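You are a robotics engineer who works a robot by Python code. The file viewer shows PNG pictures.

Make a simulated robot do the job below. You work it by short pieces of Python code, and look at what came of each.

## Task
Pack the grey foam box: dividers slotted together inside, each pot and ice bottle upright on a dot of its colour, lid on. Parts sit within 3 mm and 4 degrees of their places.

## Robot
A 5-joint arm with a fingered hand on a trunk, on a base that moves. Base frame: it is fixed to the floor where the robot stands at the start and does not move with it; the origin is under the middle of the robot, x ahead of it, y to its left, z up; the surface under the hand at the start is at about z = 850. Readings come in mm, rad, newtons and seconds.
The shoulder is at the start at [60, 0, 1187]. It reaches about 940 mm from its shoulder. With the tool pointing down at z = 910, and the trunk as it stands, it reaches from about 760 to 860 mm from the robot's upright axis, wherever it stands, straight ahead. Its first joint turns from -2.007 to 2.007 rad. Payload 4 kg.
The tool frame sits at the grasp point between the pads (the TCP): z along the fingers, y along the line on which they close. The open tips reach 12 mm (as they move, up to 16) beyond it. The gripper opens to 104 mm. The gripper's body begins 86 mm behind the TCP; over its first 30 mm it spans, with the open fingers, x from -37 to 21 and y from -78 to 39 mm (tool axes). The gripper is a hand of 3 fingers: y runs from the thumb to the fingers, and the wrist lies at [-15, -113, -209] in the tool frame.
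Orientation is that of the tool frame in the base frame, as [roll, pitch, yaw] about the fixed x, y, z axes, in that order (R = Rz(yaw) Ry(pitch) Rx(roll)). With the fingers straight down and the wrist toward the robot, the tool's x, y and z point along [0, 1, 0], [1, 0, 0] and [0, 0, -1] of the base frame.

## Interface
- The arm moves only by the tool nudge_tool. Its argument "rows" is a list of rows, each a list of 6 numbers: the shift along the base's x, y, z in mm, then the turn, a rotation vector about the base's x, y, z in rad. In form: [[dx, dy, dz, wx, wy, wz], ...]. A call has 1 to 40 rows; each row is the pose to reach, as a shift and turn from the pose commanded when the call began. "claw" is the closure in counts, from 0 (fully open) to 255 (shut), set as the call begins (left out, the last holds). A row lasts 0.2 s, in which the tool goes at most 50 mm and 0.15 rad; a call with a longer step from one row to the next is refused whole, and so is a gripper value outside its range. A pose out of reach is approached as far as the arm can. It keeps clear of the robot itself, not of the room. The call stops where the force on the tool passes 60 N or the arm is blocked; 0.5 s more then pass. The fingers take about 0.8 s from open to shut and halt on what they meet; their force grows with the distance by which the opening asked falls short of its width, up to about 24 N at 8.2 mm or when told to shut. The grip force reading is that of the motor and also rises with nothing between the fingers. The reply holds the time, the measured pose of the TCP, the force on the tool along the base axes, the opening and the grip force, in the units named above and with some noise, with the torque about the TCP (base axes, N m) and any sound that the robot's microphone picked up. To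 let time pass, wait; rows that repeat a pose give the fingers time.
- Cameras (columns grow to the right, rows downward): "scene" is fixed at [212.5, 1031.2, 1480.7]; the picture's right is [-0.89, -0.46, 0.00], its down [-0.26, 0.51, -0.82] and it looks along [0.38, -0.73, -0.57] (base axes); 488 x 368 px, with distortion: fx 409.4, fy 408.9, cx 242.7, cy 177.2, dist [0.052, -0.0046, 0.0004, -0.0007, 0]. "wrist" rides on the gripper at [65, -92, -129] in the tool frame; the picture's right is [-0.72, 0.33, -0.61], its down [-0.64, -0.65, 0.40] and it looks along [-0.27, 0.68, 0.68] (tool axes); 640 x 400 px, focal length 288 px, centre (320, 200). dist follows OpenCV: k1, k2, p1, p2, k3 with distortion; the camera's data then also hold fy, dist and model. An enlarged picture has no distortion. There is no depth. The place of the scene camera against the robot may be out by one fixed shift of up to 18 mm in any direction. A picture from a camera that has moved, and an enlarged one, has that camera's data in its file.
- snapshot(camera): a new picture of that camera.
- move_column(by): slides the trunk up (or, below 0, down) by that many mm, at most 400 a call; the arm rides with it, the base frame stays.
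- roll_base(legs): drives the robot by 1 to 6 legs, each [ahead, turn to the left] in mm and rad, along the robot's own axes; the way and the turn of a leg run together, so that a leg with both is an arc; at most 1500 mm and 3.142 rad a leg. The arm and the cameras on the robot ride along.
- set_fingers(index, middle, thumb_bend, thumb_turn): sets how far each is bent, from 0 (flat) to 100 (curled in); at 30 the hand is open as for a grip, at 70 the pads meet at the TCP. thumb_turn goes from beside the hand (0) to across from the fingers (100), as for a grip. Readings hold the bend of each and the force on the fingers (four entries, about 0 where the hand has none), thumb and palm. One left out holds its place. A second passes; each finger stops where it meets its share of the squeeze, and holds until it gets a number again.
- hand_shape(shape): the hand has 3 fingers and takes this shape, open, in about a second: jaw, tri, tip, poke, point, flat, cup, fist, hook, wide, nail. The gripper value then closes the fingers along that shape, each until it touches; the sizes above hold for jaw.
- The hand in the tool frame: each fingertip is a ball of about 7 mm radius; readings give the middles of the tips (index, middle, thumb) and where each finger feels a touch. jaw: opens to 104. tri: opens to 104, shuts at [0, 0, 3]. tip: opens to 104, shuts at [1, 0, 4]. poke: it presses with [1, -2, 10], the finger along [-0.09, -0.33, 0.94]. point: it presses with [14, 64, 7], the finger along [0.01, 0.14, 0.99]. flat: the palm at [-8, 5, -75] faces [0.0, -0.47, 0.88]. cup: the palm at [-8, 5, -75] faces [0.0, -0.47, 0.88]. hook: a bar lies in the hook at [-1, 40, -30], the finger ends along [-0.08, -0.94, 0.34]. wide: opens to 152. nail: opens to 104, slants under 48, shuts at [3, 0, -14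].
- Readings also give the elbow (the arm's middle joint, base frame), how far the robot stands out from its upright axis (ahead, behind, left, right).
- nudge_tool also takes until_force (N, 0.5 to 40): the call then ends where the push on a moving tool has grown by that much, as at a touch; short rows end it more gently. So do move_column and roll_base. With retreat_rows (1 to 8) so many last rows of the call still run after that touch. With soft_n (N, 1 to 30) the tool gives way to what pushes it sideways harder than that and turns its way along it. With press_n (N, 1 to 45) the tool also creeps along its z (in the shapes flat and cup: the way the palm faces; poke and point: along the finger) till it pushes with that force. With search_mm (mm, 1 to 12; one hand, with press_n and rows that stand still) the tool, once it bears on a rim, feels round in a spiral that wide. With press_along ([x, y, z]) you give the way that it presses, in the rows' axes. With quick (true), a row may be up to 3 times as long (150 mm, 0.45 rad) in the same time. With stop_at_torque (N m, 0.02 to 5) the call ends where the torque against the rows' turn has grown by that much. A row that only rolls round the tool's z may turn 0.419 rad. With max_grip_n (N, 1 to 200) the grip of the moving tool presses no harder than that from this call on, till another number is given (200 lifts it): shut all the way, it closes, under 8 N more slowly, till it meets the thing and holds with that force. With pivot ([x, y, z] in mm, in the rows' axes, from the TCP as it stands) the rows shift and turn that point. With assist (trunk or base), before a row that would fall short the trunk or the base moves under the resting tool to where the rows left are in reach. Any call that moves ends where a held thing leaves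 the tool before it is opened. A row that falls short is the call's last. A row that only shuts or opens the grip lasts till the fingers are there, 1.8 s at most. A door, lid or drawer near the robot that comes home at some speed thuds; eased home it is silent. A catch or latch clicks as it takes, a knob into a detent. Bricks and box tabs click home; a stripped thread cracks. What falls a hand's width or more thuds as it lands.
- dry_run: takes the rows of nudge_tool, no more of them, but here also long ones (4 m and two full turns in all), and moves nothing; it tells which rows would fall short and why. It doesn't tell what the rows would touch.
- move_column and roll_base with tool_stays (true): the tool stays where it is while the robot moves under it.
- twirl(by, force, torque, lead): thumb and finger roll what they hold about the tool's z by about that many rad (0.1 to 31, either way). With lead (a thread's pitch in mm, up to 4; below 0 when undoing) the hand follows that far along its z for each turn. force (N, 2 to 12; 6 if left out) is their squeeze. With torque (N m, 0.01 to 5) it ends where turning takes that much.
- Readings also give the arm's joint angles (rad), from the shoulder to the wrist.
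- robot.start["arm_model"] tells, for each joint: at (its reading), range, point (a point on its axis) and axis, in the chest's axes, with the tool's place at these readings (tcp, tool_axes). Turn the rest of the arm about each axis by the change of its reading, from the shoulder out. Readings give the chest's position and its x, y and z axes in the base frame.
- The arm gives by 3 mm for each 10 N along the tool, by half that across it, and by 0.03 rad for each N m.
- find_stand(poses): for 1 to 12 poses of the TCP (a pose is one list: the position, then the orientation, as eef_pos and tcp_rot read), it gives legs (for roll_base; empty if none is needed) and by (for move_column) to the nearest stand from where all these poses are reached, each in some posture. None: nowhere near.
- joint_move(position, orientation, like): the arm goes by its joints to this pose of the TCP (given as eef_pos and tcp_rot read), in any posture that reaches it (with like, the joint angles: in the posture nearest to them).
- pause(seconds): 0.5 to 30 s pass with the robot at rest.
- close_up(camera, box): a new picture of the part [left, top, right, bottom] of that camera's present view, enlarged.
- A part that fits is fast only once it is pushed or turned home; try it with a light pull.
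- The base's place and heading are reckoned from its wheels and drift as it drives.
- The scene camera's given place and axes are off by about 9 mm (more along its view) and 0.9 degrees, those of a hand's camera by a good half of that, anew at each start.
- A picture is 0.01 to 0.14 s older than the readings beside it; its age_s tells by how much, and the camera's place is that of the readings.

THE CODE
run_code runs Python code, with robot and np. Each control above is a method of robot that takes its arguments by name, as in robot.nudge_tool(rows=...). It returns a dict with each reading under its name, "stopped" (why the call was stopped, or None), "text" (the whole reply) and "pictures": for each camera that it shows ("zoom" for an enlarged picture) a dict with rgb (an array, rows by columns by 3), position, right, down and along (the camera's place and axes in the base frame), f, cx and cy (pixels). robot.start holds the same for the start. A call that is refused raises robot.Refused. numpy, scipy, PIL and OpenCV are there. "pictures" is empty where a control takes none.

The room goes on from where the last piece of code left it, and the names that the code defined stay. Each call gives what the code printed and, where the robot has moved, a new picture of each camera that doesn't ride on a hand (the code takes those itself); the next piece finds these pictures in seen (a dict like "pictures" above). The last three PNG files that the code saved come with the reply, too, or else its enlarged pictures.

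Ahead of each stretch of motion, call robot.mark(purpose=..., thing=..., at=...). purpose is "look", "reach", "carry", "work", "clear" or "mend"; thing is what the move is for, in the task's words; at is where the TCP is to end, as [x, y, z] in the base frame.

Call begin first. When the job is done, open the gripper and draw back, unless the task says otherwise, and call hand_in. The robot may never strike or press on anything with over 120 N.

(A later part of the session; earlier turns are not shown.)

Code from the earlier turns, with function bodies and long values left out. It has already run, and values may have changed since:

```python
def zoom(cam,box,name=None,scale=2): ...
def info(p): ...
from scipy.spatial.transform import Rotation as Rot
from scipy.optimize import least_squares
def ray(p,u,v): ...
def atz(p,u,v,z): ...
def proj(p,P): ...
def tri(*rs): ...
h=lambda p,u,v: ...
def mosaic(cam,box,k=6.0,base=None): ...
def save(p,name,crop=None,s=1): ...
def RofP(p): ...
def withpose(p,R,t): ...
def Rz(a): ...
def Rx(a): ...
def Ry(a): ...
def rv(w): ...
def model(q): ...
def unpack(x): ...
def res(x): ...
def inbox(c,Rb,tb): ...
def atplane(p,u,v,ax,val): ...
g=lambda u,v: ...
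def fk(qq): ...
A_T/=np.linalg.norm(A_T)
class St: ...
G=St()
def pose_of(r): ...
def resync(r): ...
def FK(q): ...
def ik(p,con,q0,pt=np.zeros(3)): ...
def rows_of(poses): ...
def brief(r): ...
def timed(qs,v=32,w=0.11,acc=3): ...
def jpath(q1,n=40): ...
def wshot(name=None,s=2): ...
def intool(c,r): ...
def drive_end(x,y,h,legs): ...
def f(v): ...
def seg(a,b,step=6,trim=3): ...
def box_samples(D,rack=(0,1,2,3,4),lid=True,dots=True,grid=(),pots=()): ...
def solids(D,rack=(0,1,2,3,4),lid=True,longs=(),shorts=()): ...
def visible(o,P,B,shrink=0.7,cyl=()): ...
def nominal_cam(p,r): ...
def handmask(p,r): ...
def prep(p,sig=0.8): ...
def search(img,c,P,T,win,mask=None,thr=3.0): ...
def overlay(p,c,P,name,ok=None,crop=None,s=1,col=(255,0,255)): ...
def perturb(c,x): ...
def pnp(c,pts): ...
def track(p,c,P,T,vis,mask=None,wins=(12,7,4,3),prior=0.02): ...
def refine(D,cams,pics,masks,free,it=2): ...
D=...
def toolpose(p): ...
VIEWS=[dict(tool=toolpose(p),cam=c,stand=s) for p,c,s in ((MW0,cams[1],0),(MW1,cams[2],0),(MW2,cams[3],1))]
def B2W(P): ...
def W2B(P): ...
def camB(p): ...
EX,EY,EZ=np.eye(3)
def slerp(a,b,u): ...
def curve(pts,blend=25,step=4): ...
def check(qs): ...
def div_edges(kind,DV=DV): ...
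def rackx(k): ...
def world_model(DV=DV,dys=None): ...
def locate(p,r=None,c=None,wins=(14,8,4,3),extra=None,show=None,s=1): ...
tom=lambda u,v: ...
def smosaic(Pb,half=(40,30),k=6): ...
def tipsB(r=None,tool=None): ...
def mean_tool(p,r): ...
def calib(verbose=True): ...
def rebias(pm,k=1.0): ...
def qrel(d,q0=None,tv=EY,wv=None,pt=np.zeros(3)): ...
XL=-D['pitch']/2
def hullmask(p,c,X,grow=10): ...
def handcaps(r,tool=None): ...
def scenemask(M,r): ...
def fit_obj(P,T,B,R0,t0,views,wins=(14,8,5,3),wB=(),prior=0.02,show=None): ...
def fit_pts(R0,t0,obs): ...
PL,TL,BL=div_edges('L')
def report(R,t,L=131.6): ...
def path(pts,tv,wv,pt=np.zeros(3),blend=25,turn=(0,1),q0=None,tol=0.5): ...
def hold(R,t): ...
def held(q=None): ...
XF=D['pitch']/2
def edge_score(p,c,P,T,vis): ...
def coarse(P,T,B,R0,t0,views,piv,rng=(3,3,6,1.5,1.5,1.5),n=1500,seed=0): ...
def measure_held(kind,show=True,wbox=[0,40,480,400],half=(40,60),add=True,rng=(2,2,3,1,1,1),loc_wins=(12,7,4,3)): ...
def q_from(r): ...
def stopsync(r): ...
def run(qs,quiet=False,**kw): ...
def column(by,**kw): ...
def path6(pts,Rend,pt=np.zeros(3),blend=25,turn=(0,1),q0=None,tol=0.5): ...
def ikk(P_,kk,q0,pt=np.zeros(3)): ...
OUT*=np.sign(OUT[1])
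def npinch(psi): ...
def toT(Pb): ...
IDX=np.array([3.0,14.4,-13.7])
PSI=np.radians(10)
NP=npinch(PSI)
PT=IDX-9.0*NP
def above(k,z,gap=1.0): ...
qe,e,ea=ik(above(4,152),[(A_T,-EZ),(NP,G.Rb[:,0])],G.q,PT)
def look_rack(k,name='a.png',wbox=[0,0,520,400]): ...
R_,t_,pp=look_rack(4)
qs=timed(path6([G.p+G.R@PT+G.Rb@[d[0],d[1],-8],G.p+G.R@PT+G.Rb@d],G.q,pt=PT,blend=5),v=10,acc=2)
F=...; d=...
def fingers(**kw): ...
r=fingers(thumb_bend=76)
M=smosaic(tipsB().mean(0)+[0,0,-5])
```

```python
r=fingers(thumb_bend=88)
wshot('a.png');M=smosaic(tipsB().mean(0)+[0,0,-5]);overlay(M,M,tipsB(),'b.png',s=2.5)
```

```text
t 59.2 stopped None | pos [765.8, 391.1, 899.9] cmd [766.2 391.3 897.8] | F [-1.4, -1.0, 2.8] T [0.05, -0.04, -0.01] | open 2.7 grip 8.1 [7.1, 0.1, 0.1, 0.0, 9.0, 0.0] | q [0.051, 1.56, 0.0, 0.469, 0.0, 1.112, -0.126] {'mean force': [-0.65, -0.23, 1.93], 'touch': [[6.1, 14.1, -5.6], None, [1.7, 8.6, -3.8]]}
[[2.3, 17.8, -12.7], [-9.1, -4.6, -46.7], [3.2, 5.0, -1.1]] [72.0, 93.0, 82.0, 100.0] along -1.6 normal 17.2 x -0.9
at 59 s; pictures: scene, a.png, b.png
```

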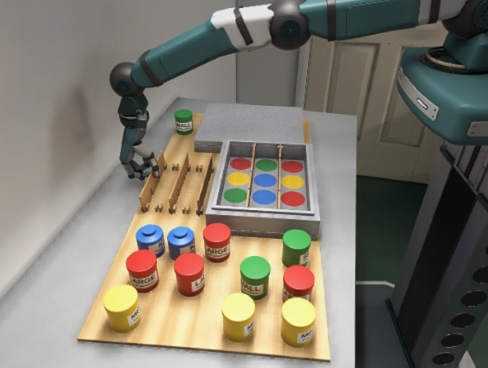

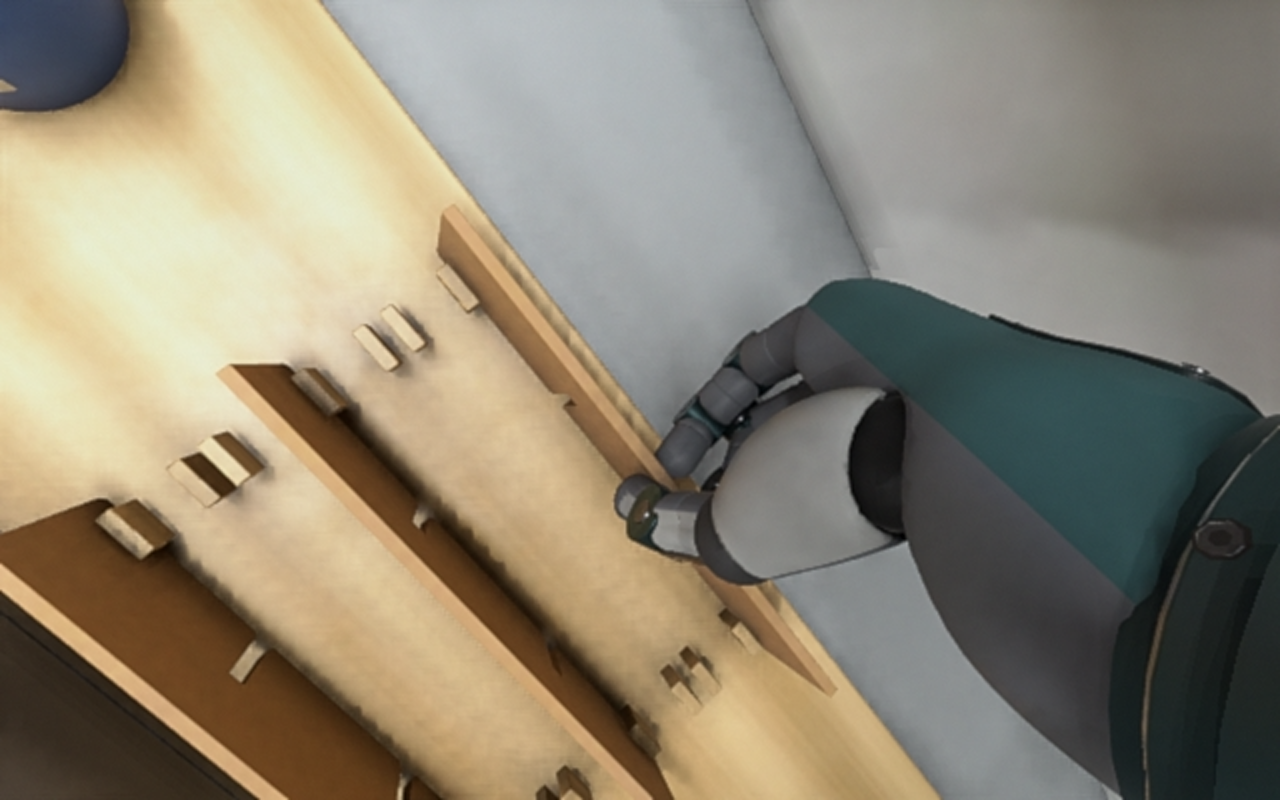

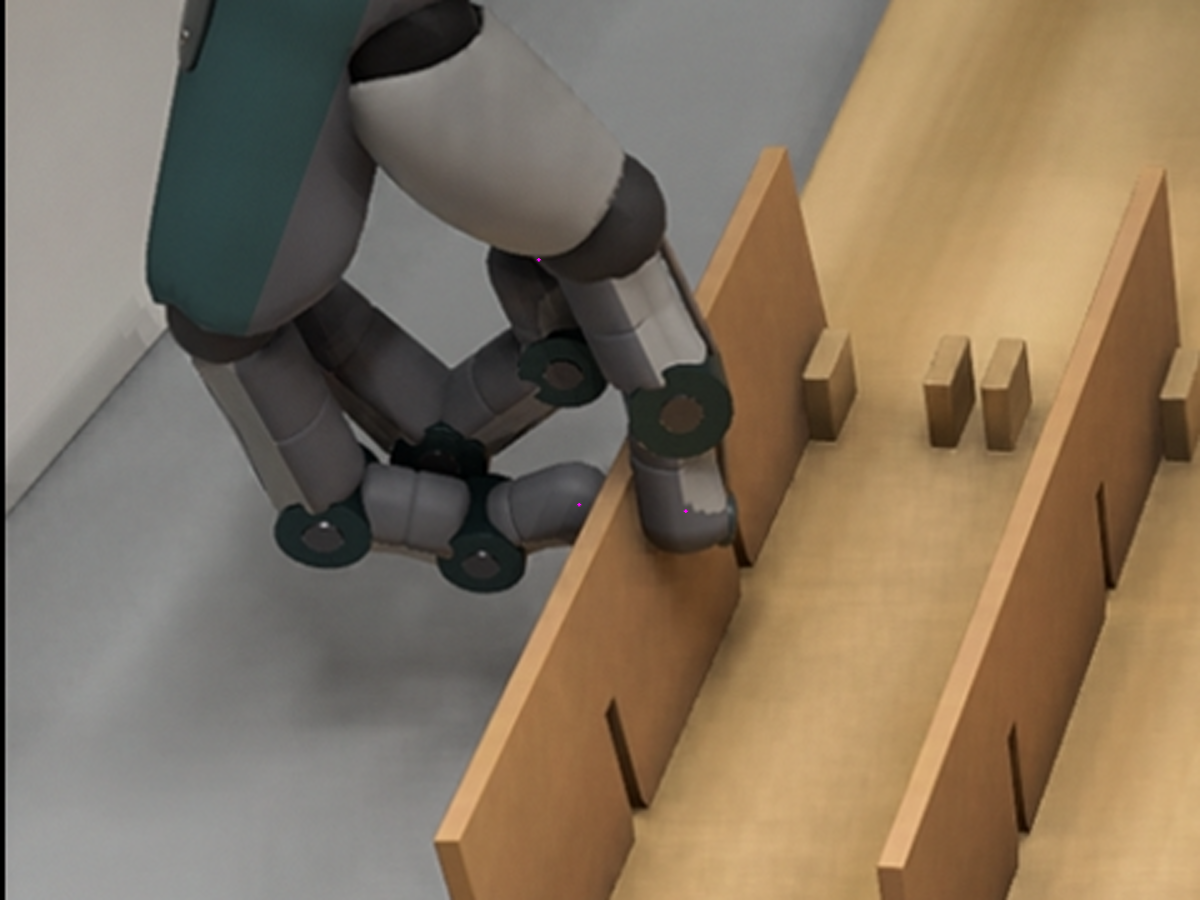

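```python
hold(np.eye(3),np.array([rackx(4)+1.5,-0.3,0]));G.rack=[0,2];G.ocam=None
robot.mark(purpose='carry',thing='first short divider',at=list(map(float,B2W([0,-67,60]))))
P0=G.p+G.R@PT
qs=timed(path6([P0+G.Rb@[-2,0,6],P0+G.Rb@[-2,0,82]],G.q,pt=PT,blend=4),v=16,acc=4)
r=run(qs);print(r['fingertips'])
wshot('a.png');M=smosaic(tipsB().mean(0)+[0,0,-15],half=(50,45));overlay(M,M,tipsB(),'b.png',s=2)
```

```text
t 61.5 stopped None | pos [765.2, 391.3, 980.0] cmd [764.3 390.5 979.8] | F [-0.5, -0.3, -0.1] T [-0.01, 0.0, 0.01] | open 1.5 grip 7.4 [7.4, 0.0, 0.1, 0.0, 7.2, 0.0] | q [0.051, 1.323, 0.0, 0.707, 0.0, 1.114, -0.127] {'touch': [[2.2, 14.9, -5.7], None, [2.6, 11.0, -4.1]], "joints allow a turn about the tool's z of": [0.0, 0.0]}
[[2.0, 18.9, -12.3], [-9.1, -4.6, -46.7], [2.3, 5.8, -2.0]]
at 61 s; pictures: scene, a.png, b.png
```

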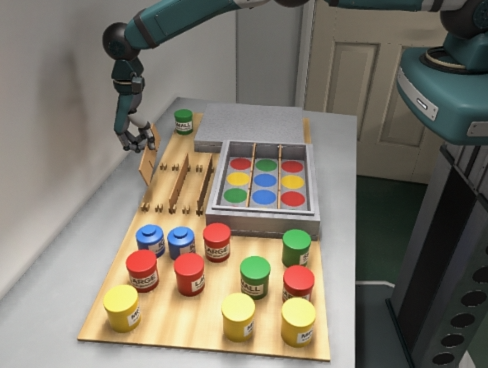

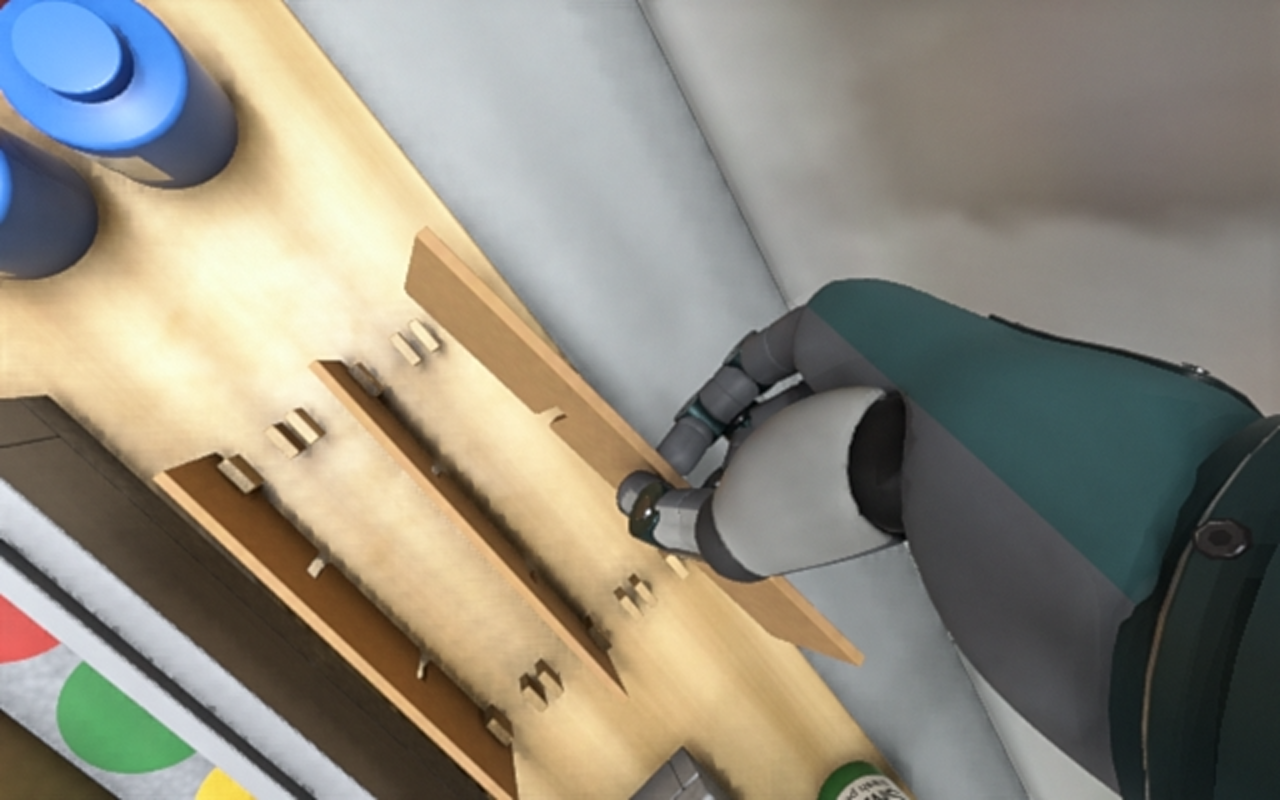

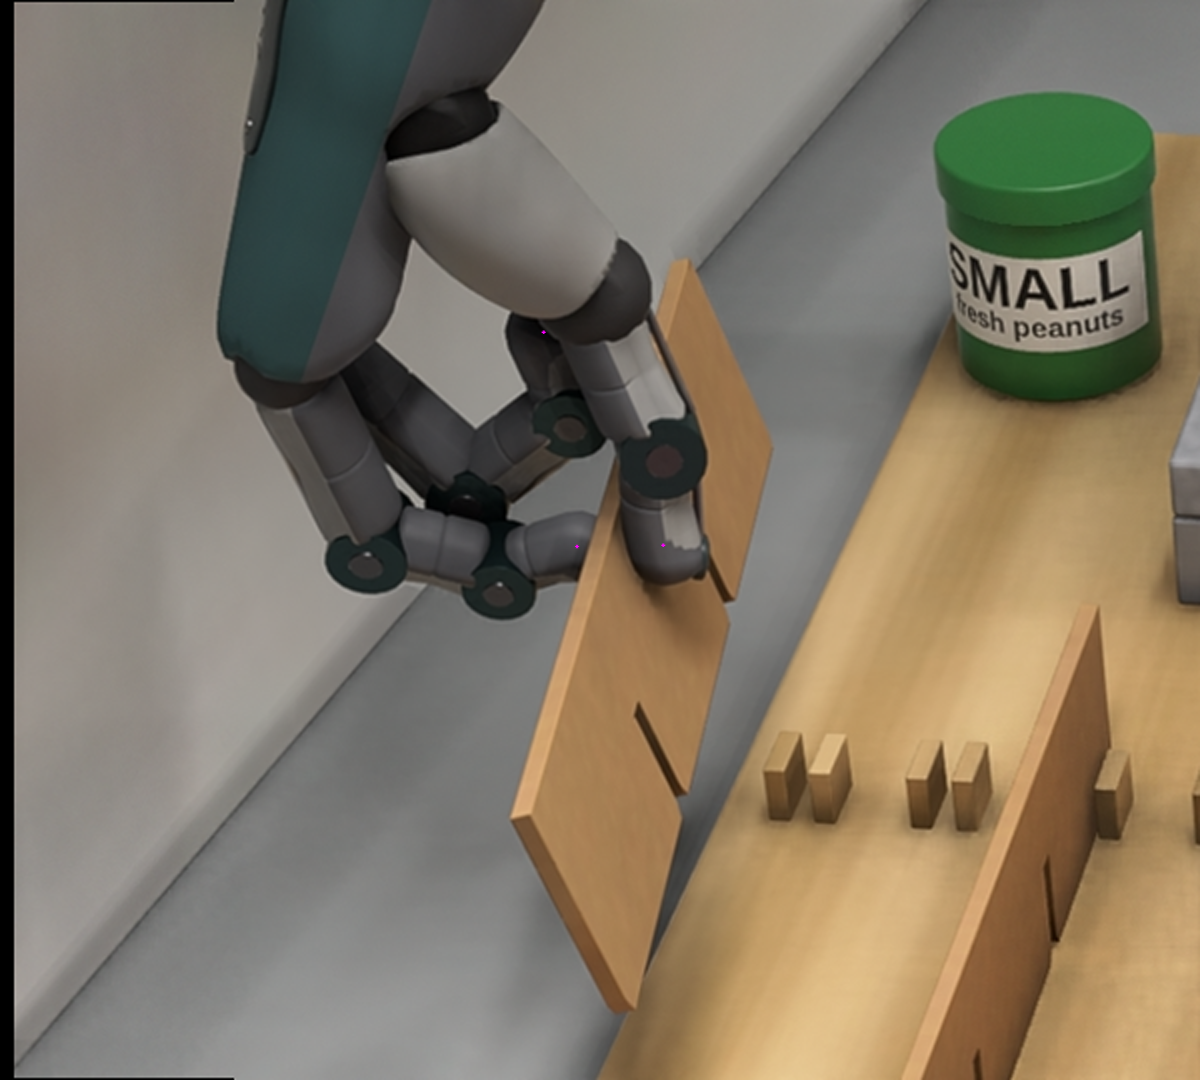

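```python
Mw=mosaic('wrist',[150,80,480,380],k=3);c=camB(Mw);Ms=M;PS,TS,BS=div_edges('S')
tom=lambda u,v:((u/2-150)*3,(v/2-80)*3)
R0,t0=held()
R_,t_=fit_pts(R0,t0,[(c,[0,97.8,46.7],tom(422,230)),(c,[-2,97.8,1],tom(404,287)),(c,[0,-97.8,46.7],tom(862,660)),(Ms,[0,97.8,46.7],(521/2,818/2)),(Ms,[0,97.8,0],(626/2,1010/2)),(Ms,[0,-97.8,46.7],(680/2,260/2)),(Ms,[-2,-97.8,1],(773/2,447/2))])
R_,t_=fit_obj(PS,TS,BS,R_,t_,[(Mw,c,handmask(Mw,G.r)),(Ms,Ms,scenemask(Ms,G.r))],wins=(5,3,2),show=[('a.png',1),('b.png',1.5)])
report(R_,t_,97.8);hold(R_,t_);G.ocam=(RofP(c).T@R_,RofP(c).T@(t_-c['position']))
def inhand():
    n=G.oR[:,0];print('mismatch deg %.1f, psi %.1f, end-to-end tilt %.1f'%(np.degrees(np.arcsin(n@A_T)),np.degrees(np.arctan2(-n[0],n@OUT)),np.degrees(np.arcsin(G.oR[:,1]@A_T))),'tips in the divider',[(G.oR.T@(np.array(t)-G.ot)).round(1) for t in G.r['fingertips']],[None if t is None else (G.oR.T@(np.array(t)-G.ot)).round(1) for t in G.r.get('touch',[])])
inhand()
```

```text
points 3.6664529457200956
fit [75, 88] 0.26
tilts deg (about X,Y,Z) [-2.66 15.21  6.47] bottom ends [254.69  95.1   76.51] [277.65 -99.05  82.56] top mid [278.27   0.86 124.55]
mismatch deg 15.3, psi 3.7, end-to-end tilt 1.8 tips in the divider [array([ 8.1, -2.7, 40.7]), array([ -0.4, -14.9,  81.1]), array([-7.8, -3.3, 35.9])] [array([ 2. , -2.8, 36. ]), None, array([-2.3, -2.7, 35.9])]
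at 61 s; pictures: a.png, b.png
```

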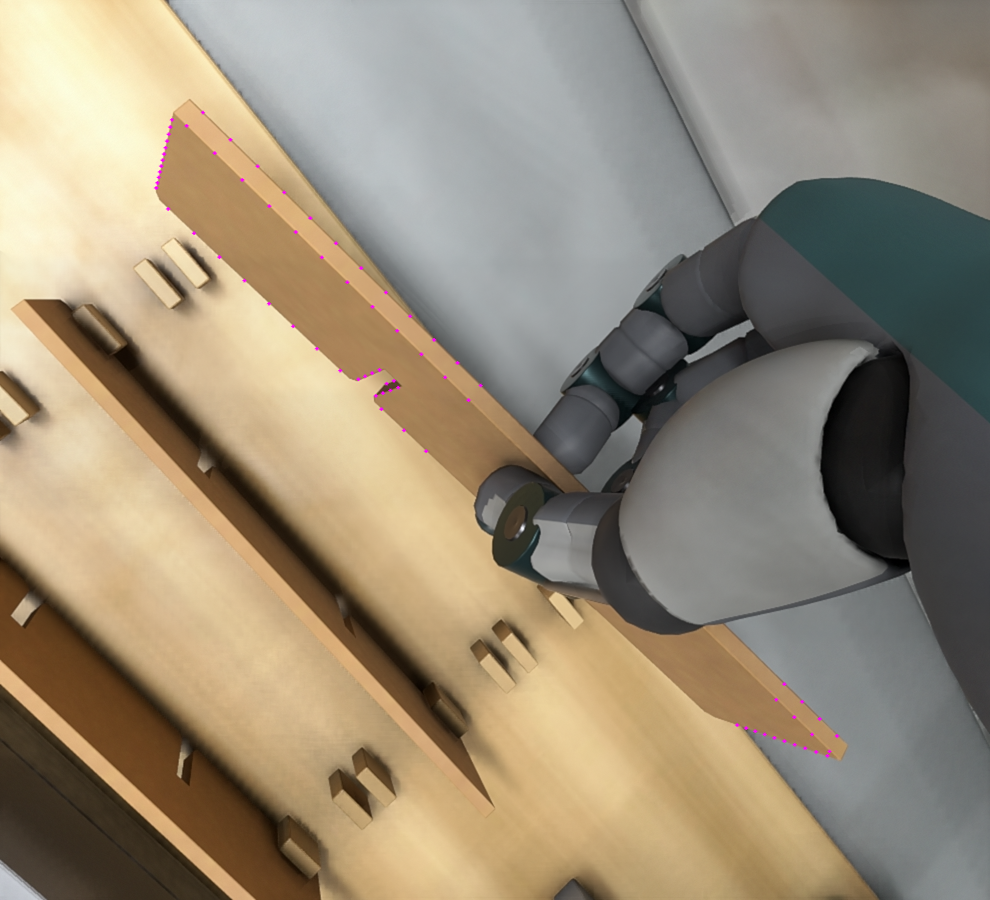

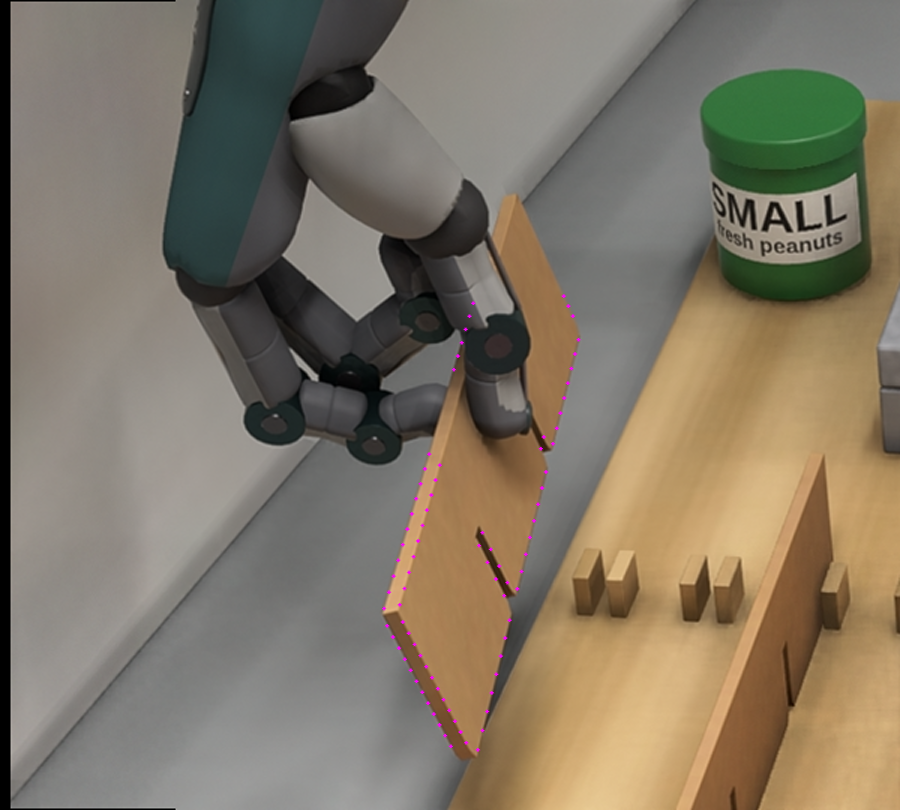

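```python
SL=np.array([0,0,23.5])   # top of the short divider's slots
def short_goal(x,y,z,q0=None):
    """slot tops' middle at x,y,z, the divider level and along -X"""
    q0=(G.q if q0 is None else q0).copy()
    q,e,ea=ik(B2W([x,y,z]),[(G.oR[:,1],-G.Rb[:,0])],q0,G.ot+G.oR@SL);assert e<.2 and ea<1e-3,(e,ea);return q
q0=G.q.copy();q0[6]-=1.5
qe=short_goal(0,-67.45-1,69+22.7,q0);print(qe);report(*held(qe),97.8)
pts_=G.ot+G.oR@SL
qs=timed(path6([B2W([40,-60,103]),B2W([0,-68.45,102]),B2W([0,-68.45,69+22.7])],qe,pt=pts_,blend=[30,8],turn=(0,.85)),v=24,w=0.11,acc=4)
print(min(min((held(q)[0]@[0,s*97.8,0]+held(q)[1])[2] for s in (-1,1)) for q in qs[:-3]))
if check(qs): r=run(qs)
R_,t_=measure_held('S',wbox=[100,40,500,400],half=(55,45),rng=(2,4,4,1.5,1.5,1.5));inhand()
```

```text
[ 0.08  0.7   0.    2.11  0.    0.36 -1.61]
tilts deg (about X,Y,Z) [-12.13  12.13  89.4 ] bottom ends [-97.8  -74.68  69.17] [ 97.8  -74.68  69.17] top mid [  0.   -62.23 114.18]
76.52237182381593
20 rows: every row is in reach
t 65.9 stopped None | pos [551.2, 227.3, 969.4] cmd [551.6 227.2 969.2] | F [0.4, 0.8, -0.3] T [0.0, -0.02, 0.01] | open 1.3 grip 7.2 [7.3, 0.0, 0.0, 0.1, 7.2, 0.1] | q [0.086, 0.693, 0.0, 2.119, 0.0, 0.361, -1.614] {'touch': [[1.7, 15.2, -5.8], None, [1.7, 11.4, -3.8]], "joints allow a turn about the tool's z of": [0.175, -0.175]}
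locate (428, 0.24) [-61.26 -79.38 281.99]
fit [45, 114] 0.17
tilts deg (about X,Y,Z) [-11.17  12.05  89.25] bottom ends [-95.77 -73.37  71.32] [ 99.82 -74.29  69.5 ] top mid [  2.5  -61.91 115.56]
change against plan [-0.69  0.54 -0.09] [-2.04 -0.2  -1.49]
mismatch deg 14.7, psi 3.8, end-to-end tilt 1.3 tips in the divider [array([ 8.1, -0.2, 39.2]), array([  0. , -12.1,  79.8]), array([-8. ,  0.1, 34.8])] [array([ 2.2, -0.9, 34.5]), None, array([-2. , -1.2, 34.1])]
at 66 s; pictures: scene, a.png, b.png
```

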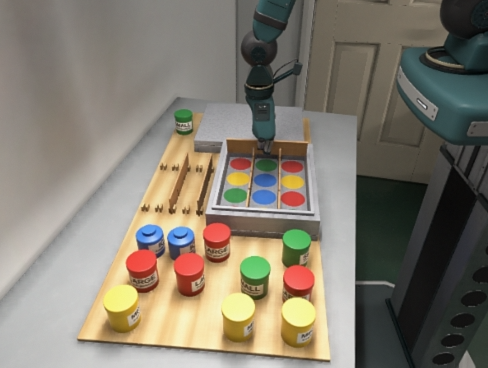

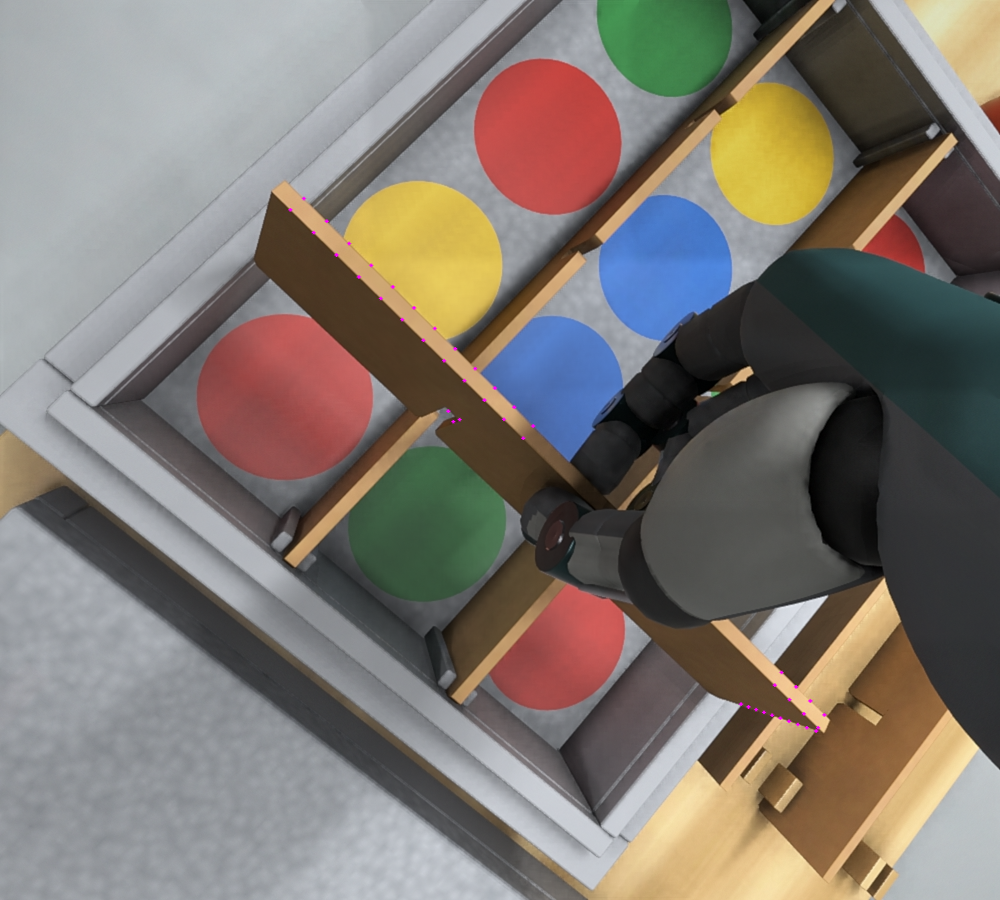

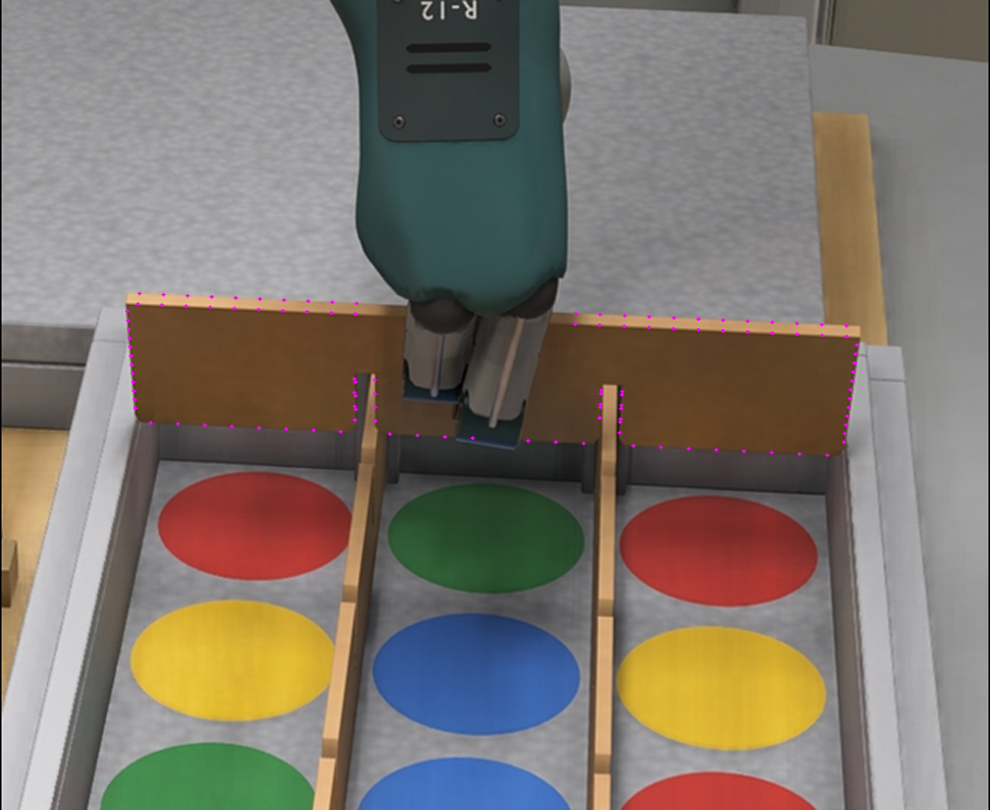

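```python
def longs_now(views,held_pose=None):
    out=[]
    for x in (XF,XL):
        keep=PL[:,2]>20;vs=[]
        for p,c,m in views:
            if held_pose is not None: m=m|hullmask(p,c,PS@held_pose[0].T+held_pose[1],5)
            vs.append((p,c,m))
        wB=solids(D,rack=(),lid=False)+[([-x-2,-132,18],[-x+2,132,64.5])]+[([-98,y-2,18],[98,y+2,64.5]) for y in G.shorts]
        R,t=fit_obj(PL[keep],TL[keep],BL,np.eye(3),np.array([x,-1,17.8]),vs,wins=(5,3,2),wB=wB,prior=0.6)
        print(np.degrees(Rot.from_matrix(R).as_rotvec()),[(R@[0,y,46.7]+t).round(1) for y in (-67.45,0,67.45)]);out.append((R,t))
    return out
LN=longs_now([(G.Mw,G.c,handmask(G.Mw,G.r)),(G.Ms,G.Ms,scenemask(G.Ms,G.r))],(R_,t_))
```

```text
fit [26, 51] 0.25
[ 0.48  5.34 -0.01] [array([ 35. , -68.3,  61.3]), array([35.1, -0.8, 61.9]), array([35.1, 66.6, 62.5])]
fit [80, 70] 0.19
[0.89 2.25 0.31] [array([-32.4, -67.4,  56.8]), array([-32.8,   0.1,  57.8]), array([-33.1,  67.5,  58.8])]
at 66 s; pictures: none, as the robot has not moved
```

```python
def fit_flat(P,T,B,R0,t0,views,wins=(6,4,2),wB=(),free=(1,2,3,4),prior=0.3):
    x=np.zeros(len(free))
    def pose(x):
        y=np.zeros(6);y[list(free)]=x;return rv(y[:3]/100)@R0,t0+y[3:]
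    for w in wins:
        R,t=pose(x);obs=[]
        for p,c,m in views:
            ok,uv,n=search(prep(p),c,P@R.T+t,T@R.T,w,m);ok&=visible(R.T@(c['position']-t),P,B,shrink=0.25)&visible(c['position'],P@R.T+t,wB);obs.append((c,ok,uv[ok],n[ok]))
        def f(x):
            R,t=pose(x);return np.concatenate([((proj(c,P[ok]@R.T+t)-uv)*n).sum(1) for c,ok,uv,n in obs if ok.any()]+[x*prior])
        s=least_squares(f,x,loss='cauchy',f_scale=max(.6,w/5));x=s.x
    return pose(x)+(float(np.median(np.abs(s.fun))),)
def longs_now(views,held_pose=None,show=True):
    out=[];allP=[]
    for x in (XF,XL):
        keep=PL[:,2]>20;vs=[]
        for p,c,m in views:
            if held_pose is not None: m=m|hullmask(p,c,PS@held_pose[0].T+held_pose[1],5)
            vs.append((p,c,m))
        wB=solids(D,rack=(),lid=False)+[([-x-2,-132,18],[-x+2,132,64.5])]+[([-98,y-2,18],[98,y+2,64.5]) for y in G.shorts]
        R,t,e=fit_flat(PL[keep],TL[keep],BL,np.eye(3),np.array([x,-1,17.8]),vs,wB=wB)
        print(round(e,2),np.degrees(Rot.from_matrix(R).as_rotvec()),[(R@[0,y,46.7]+t).round(1) for y in (-67.45,0,67.45)]);out.append((R,t));allP.append(PL[PL[:,2]>40]@R.T+t)
    if show:
        for (p,c,m),nm in zip(views,'ab'): overlay(p,c,np.vstack(allP),nm+'.png',s=1.5)
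    return out
LN=longs_now([(G.Mw,G.c,handmask(G.Mw,G.r)),(G.Ms,G.Ms,scenemask(G.Ms,G.r))],(R_,t_))
```

```text
0.34 [0.   5.88 0.08] [array([ 34.9, -69.1,  64.2]), array([34.8, -1.7, 64.3]), array([34.7, 65.8, 64.3])]
0.19 [ 0.   -1.08  0.18] [array([-33.4, -67.7,  64.5]), array([-33.6,  -0.3,  64.5]), array([-33.8,  67.2,  64.5])]
at 66 s; pictures: a.png, b.png
```

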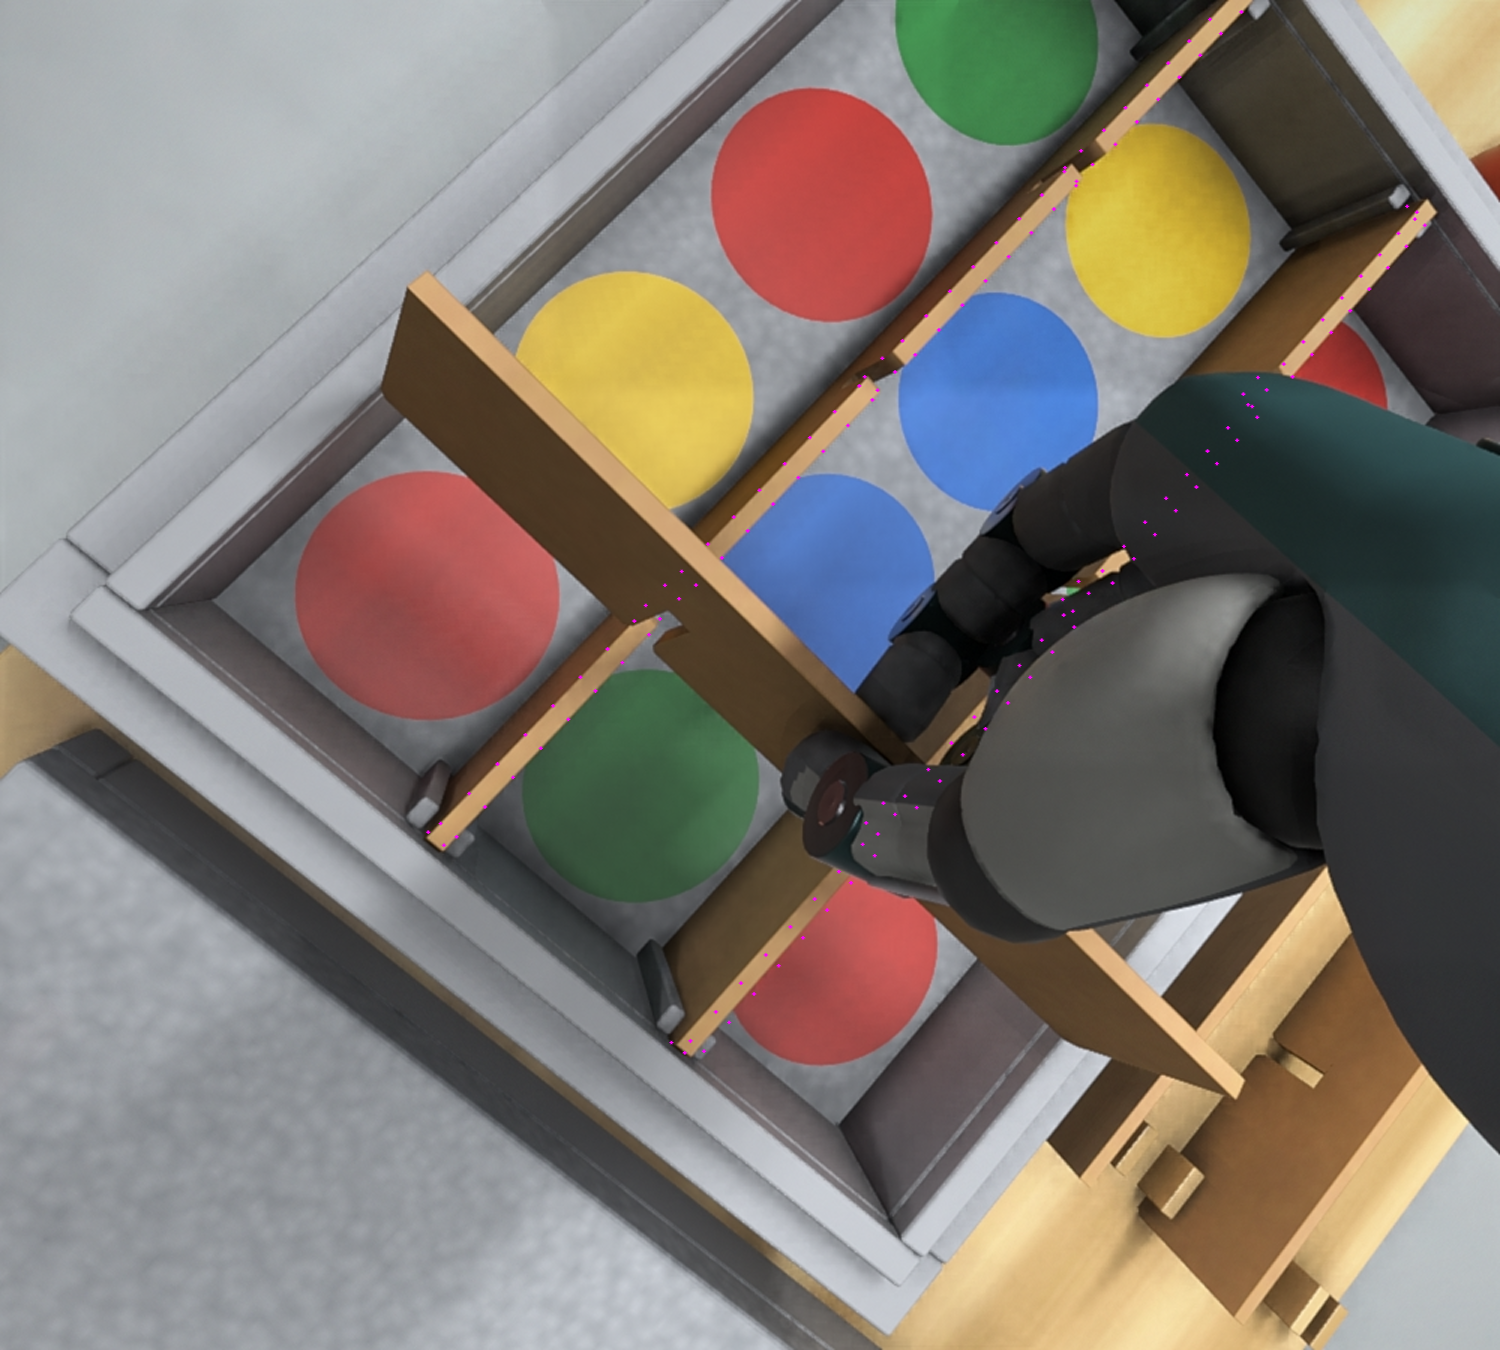

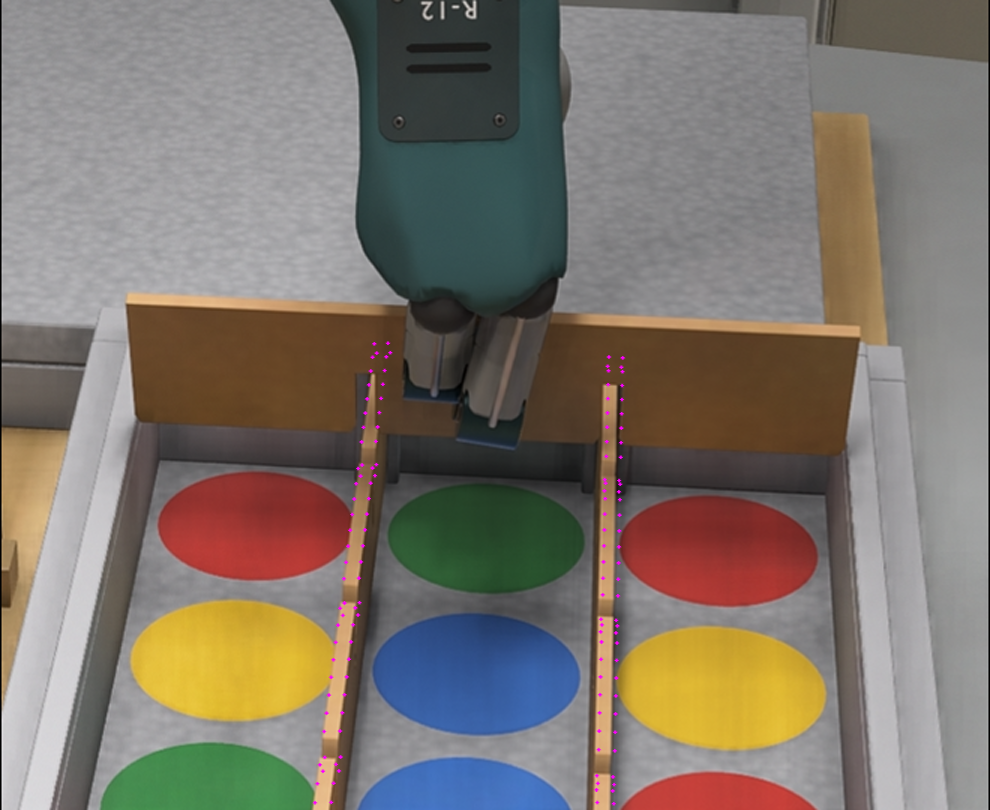

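```python
pts_=G.ot+G.oR@SL
qs=path([B2W([0.5,-68.2,89.5]),B2W([0.5,-68.2,66.5])],G.oR[:,1],-G.Rb[:,0],pt=pts_,blend=1.5,turn=(0,.15));report(*held(qs[-1]),97.8)
r=run(timed(qs,v=4,acc=2),until_force=2.5)
R_,t_=measure_held('S',wbox=[100,40,500,400],half=(55,45),rng=(2,2,3,1,1,1));inhand();print('slot tops',[(R_@[0,y,23.5]+t_).round(1) for y in (-33.7,33.7)])
```

```text
tilts deg (about X,Y,Z) [-11.6   11.6   89.46] bottom ends [-97.3  -74.16  43.9 ] [ 98.3  -74.16  43.9 ] top mid [  0.5  -62.25  89.05]
t 68.0 stopped None | pos [550.2, 224.9, 942.3] cmd [550.  226.2 942.6] | F [-0.6, -0.4, -0.5] T [0.04, -0.01, -0.01] | open 1.3 grip 7.3 [7.3, 0.1, 0.1, 0.1, 7.3, 0.1] | q [0.086, 0.766, 0.0, 2.108, 0.0, 0.29, -1.614] {'touch': [[2.2, 14.9, -5.6], None, [1.9, 10.8, -3.4]], "joints allow a turn about the tool's z of": [0.175, 0.0]}
locate (378, 0.29) [-64.43 -79.44 254.01]
fit [47, 108] 0.17
tilts deg (about X,Y,Z) [-11.55  11.65  89.21] bottom ends [-97.01 -73.2   43.18] [ 98.59 -74.06  43.06] top mid [  0.87 -61.71  88.27]
change against plan [0.   0.18 0.18] [-0.34  0.88  0.31]
mismatch deg 14.7, psi 4.0, end-to-end tilt 1.2 tips in the divider [array([ 7.4,  0.2, 39.8]), array([ -0.6, -11.7,  80.5]), array([-8.7,  0.4, 35.4])] [array([ 1.1, -0.1, 35.1]), None, array([-3.5, -0.7, 34.6])]
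slot tops [array([ 34.5, -67.8,  65.8]), array([-32.9, -67.5,  65.9])]
at 68 s; pictures: scene, a.png, b.png
```

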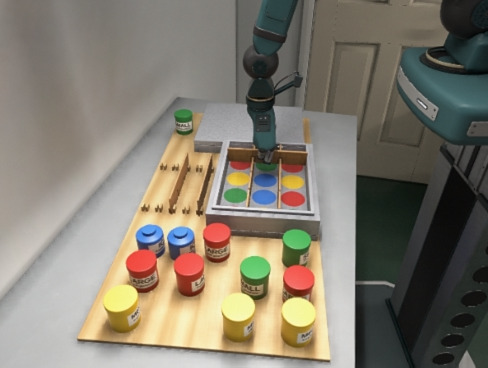

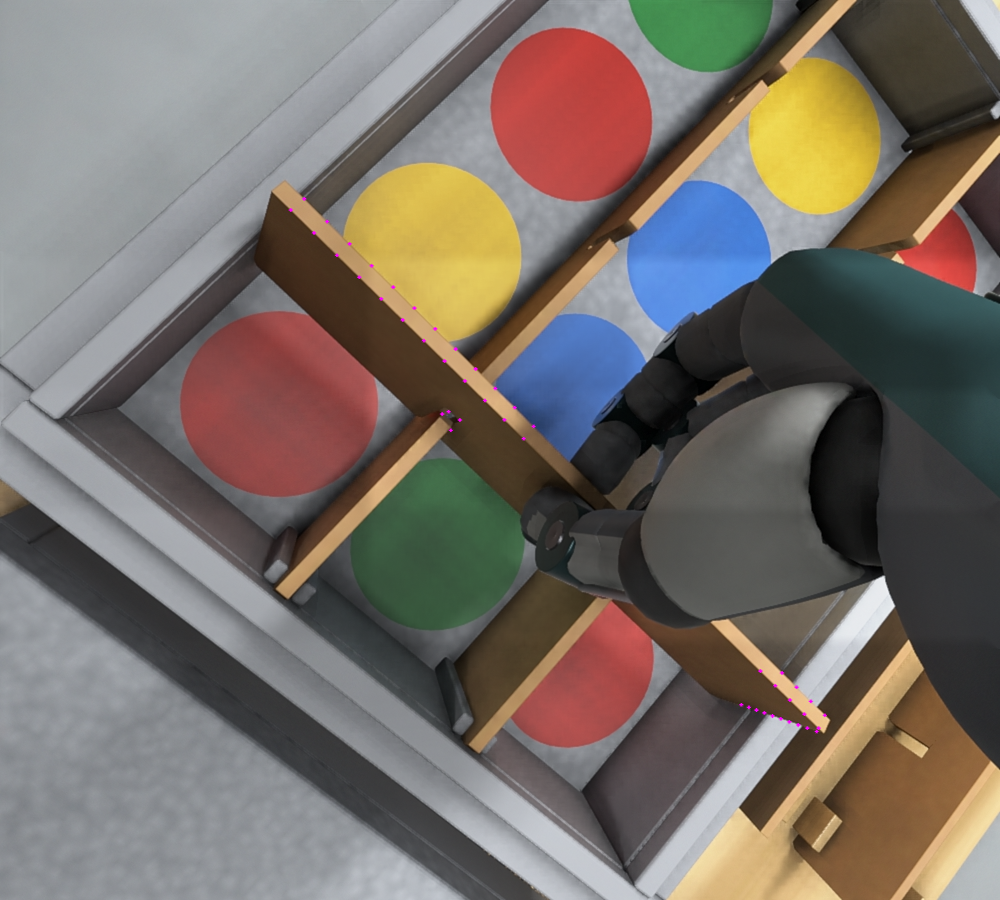

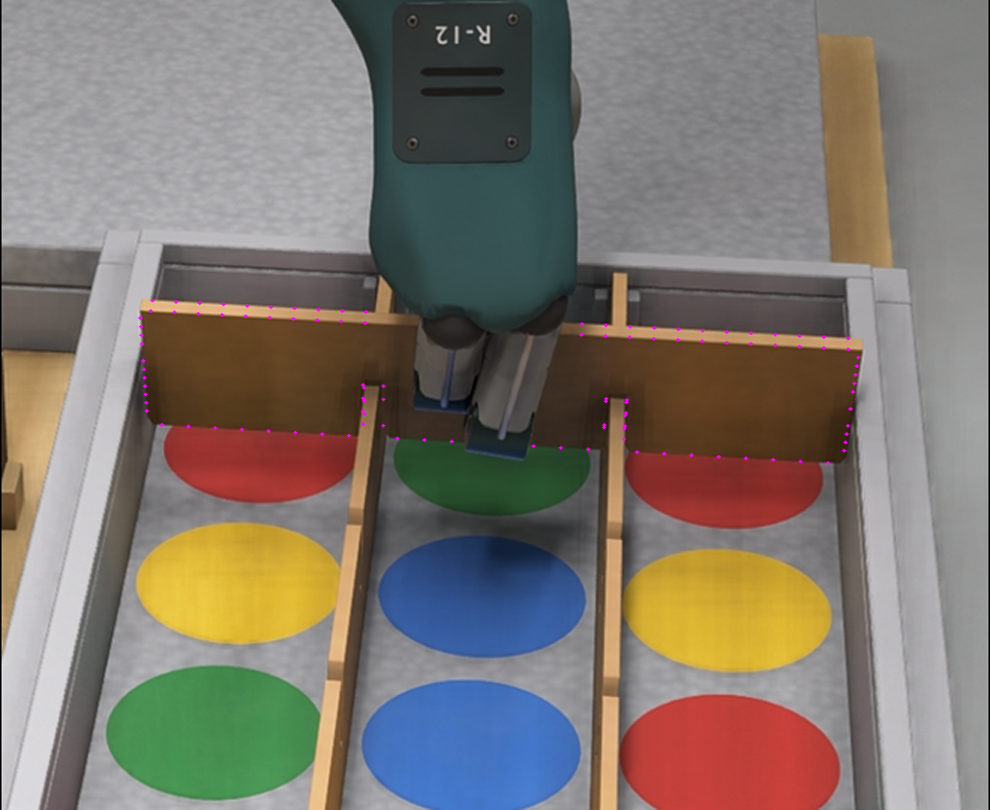

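```python
def seat_short(y0,x0=0.4):
    pp=G.ot+G.oR@[0,0,35.];now=W2B(G.p+G.R@pp);print('pinch',now)
    qs=path([B2W([x0,y0+2.3,67.7]),B2W([x0,y0+0.8,59.8]),B2W([x0,y0,52.2])],G.oR[:,1],-G.Rb[:,0],pt=pp,blend=3,turn=(0,.3))
    return run(timed(qs,v=4,acc=2),until_force=7)
r=seat_short(-68.2)
Mw=mosaic('wrist',[100,40,500,400],k=2.5);save(Mw,'a.png');Ms=smosaic([0,-67,50],half=(55,45));save(Ms,'b.png',s=1.5)
```

```text
pinch [  0.85 -64.74  76.78]
t 69.9 stopped None | pos [550.7, 223.3, 919.2] cmd [551.  222.9 917.9] | F [0.0, 1.3, 1.1] T [-0.04, 0.04, 0.0] | open 1.7 grip 9.3 [8.9, 0.1, 0.1, 0.0, 8.8, 0.0] | q [0.093, 0.836, 0.0, 2.084, 0.0, 0.244, -1.63] {'touch': [[3.3, 14.8, -5.8], None, [1.8, 9.5, -5.2]], "joints allow a turn about the tool's z of": [0.175, 0.0]}
at 70 s; pictures: scene, a.png, b.png
```

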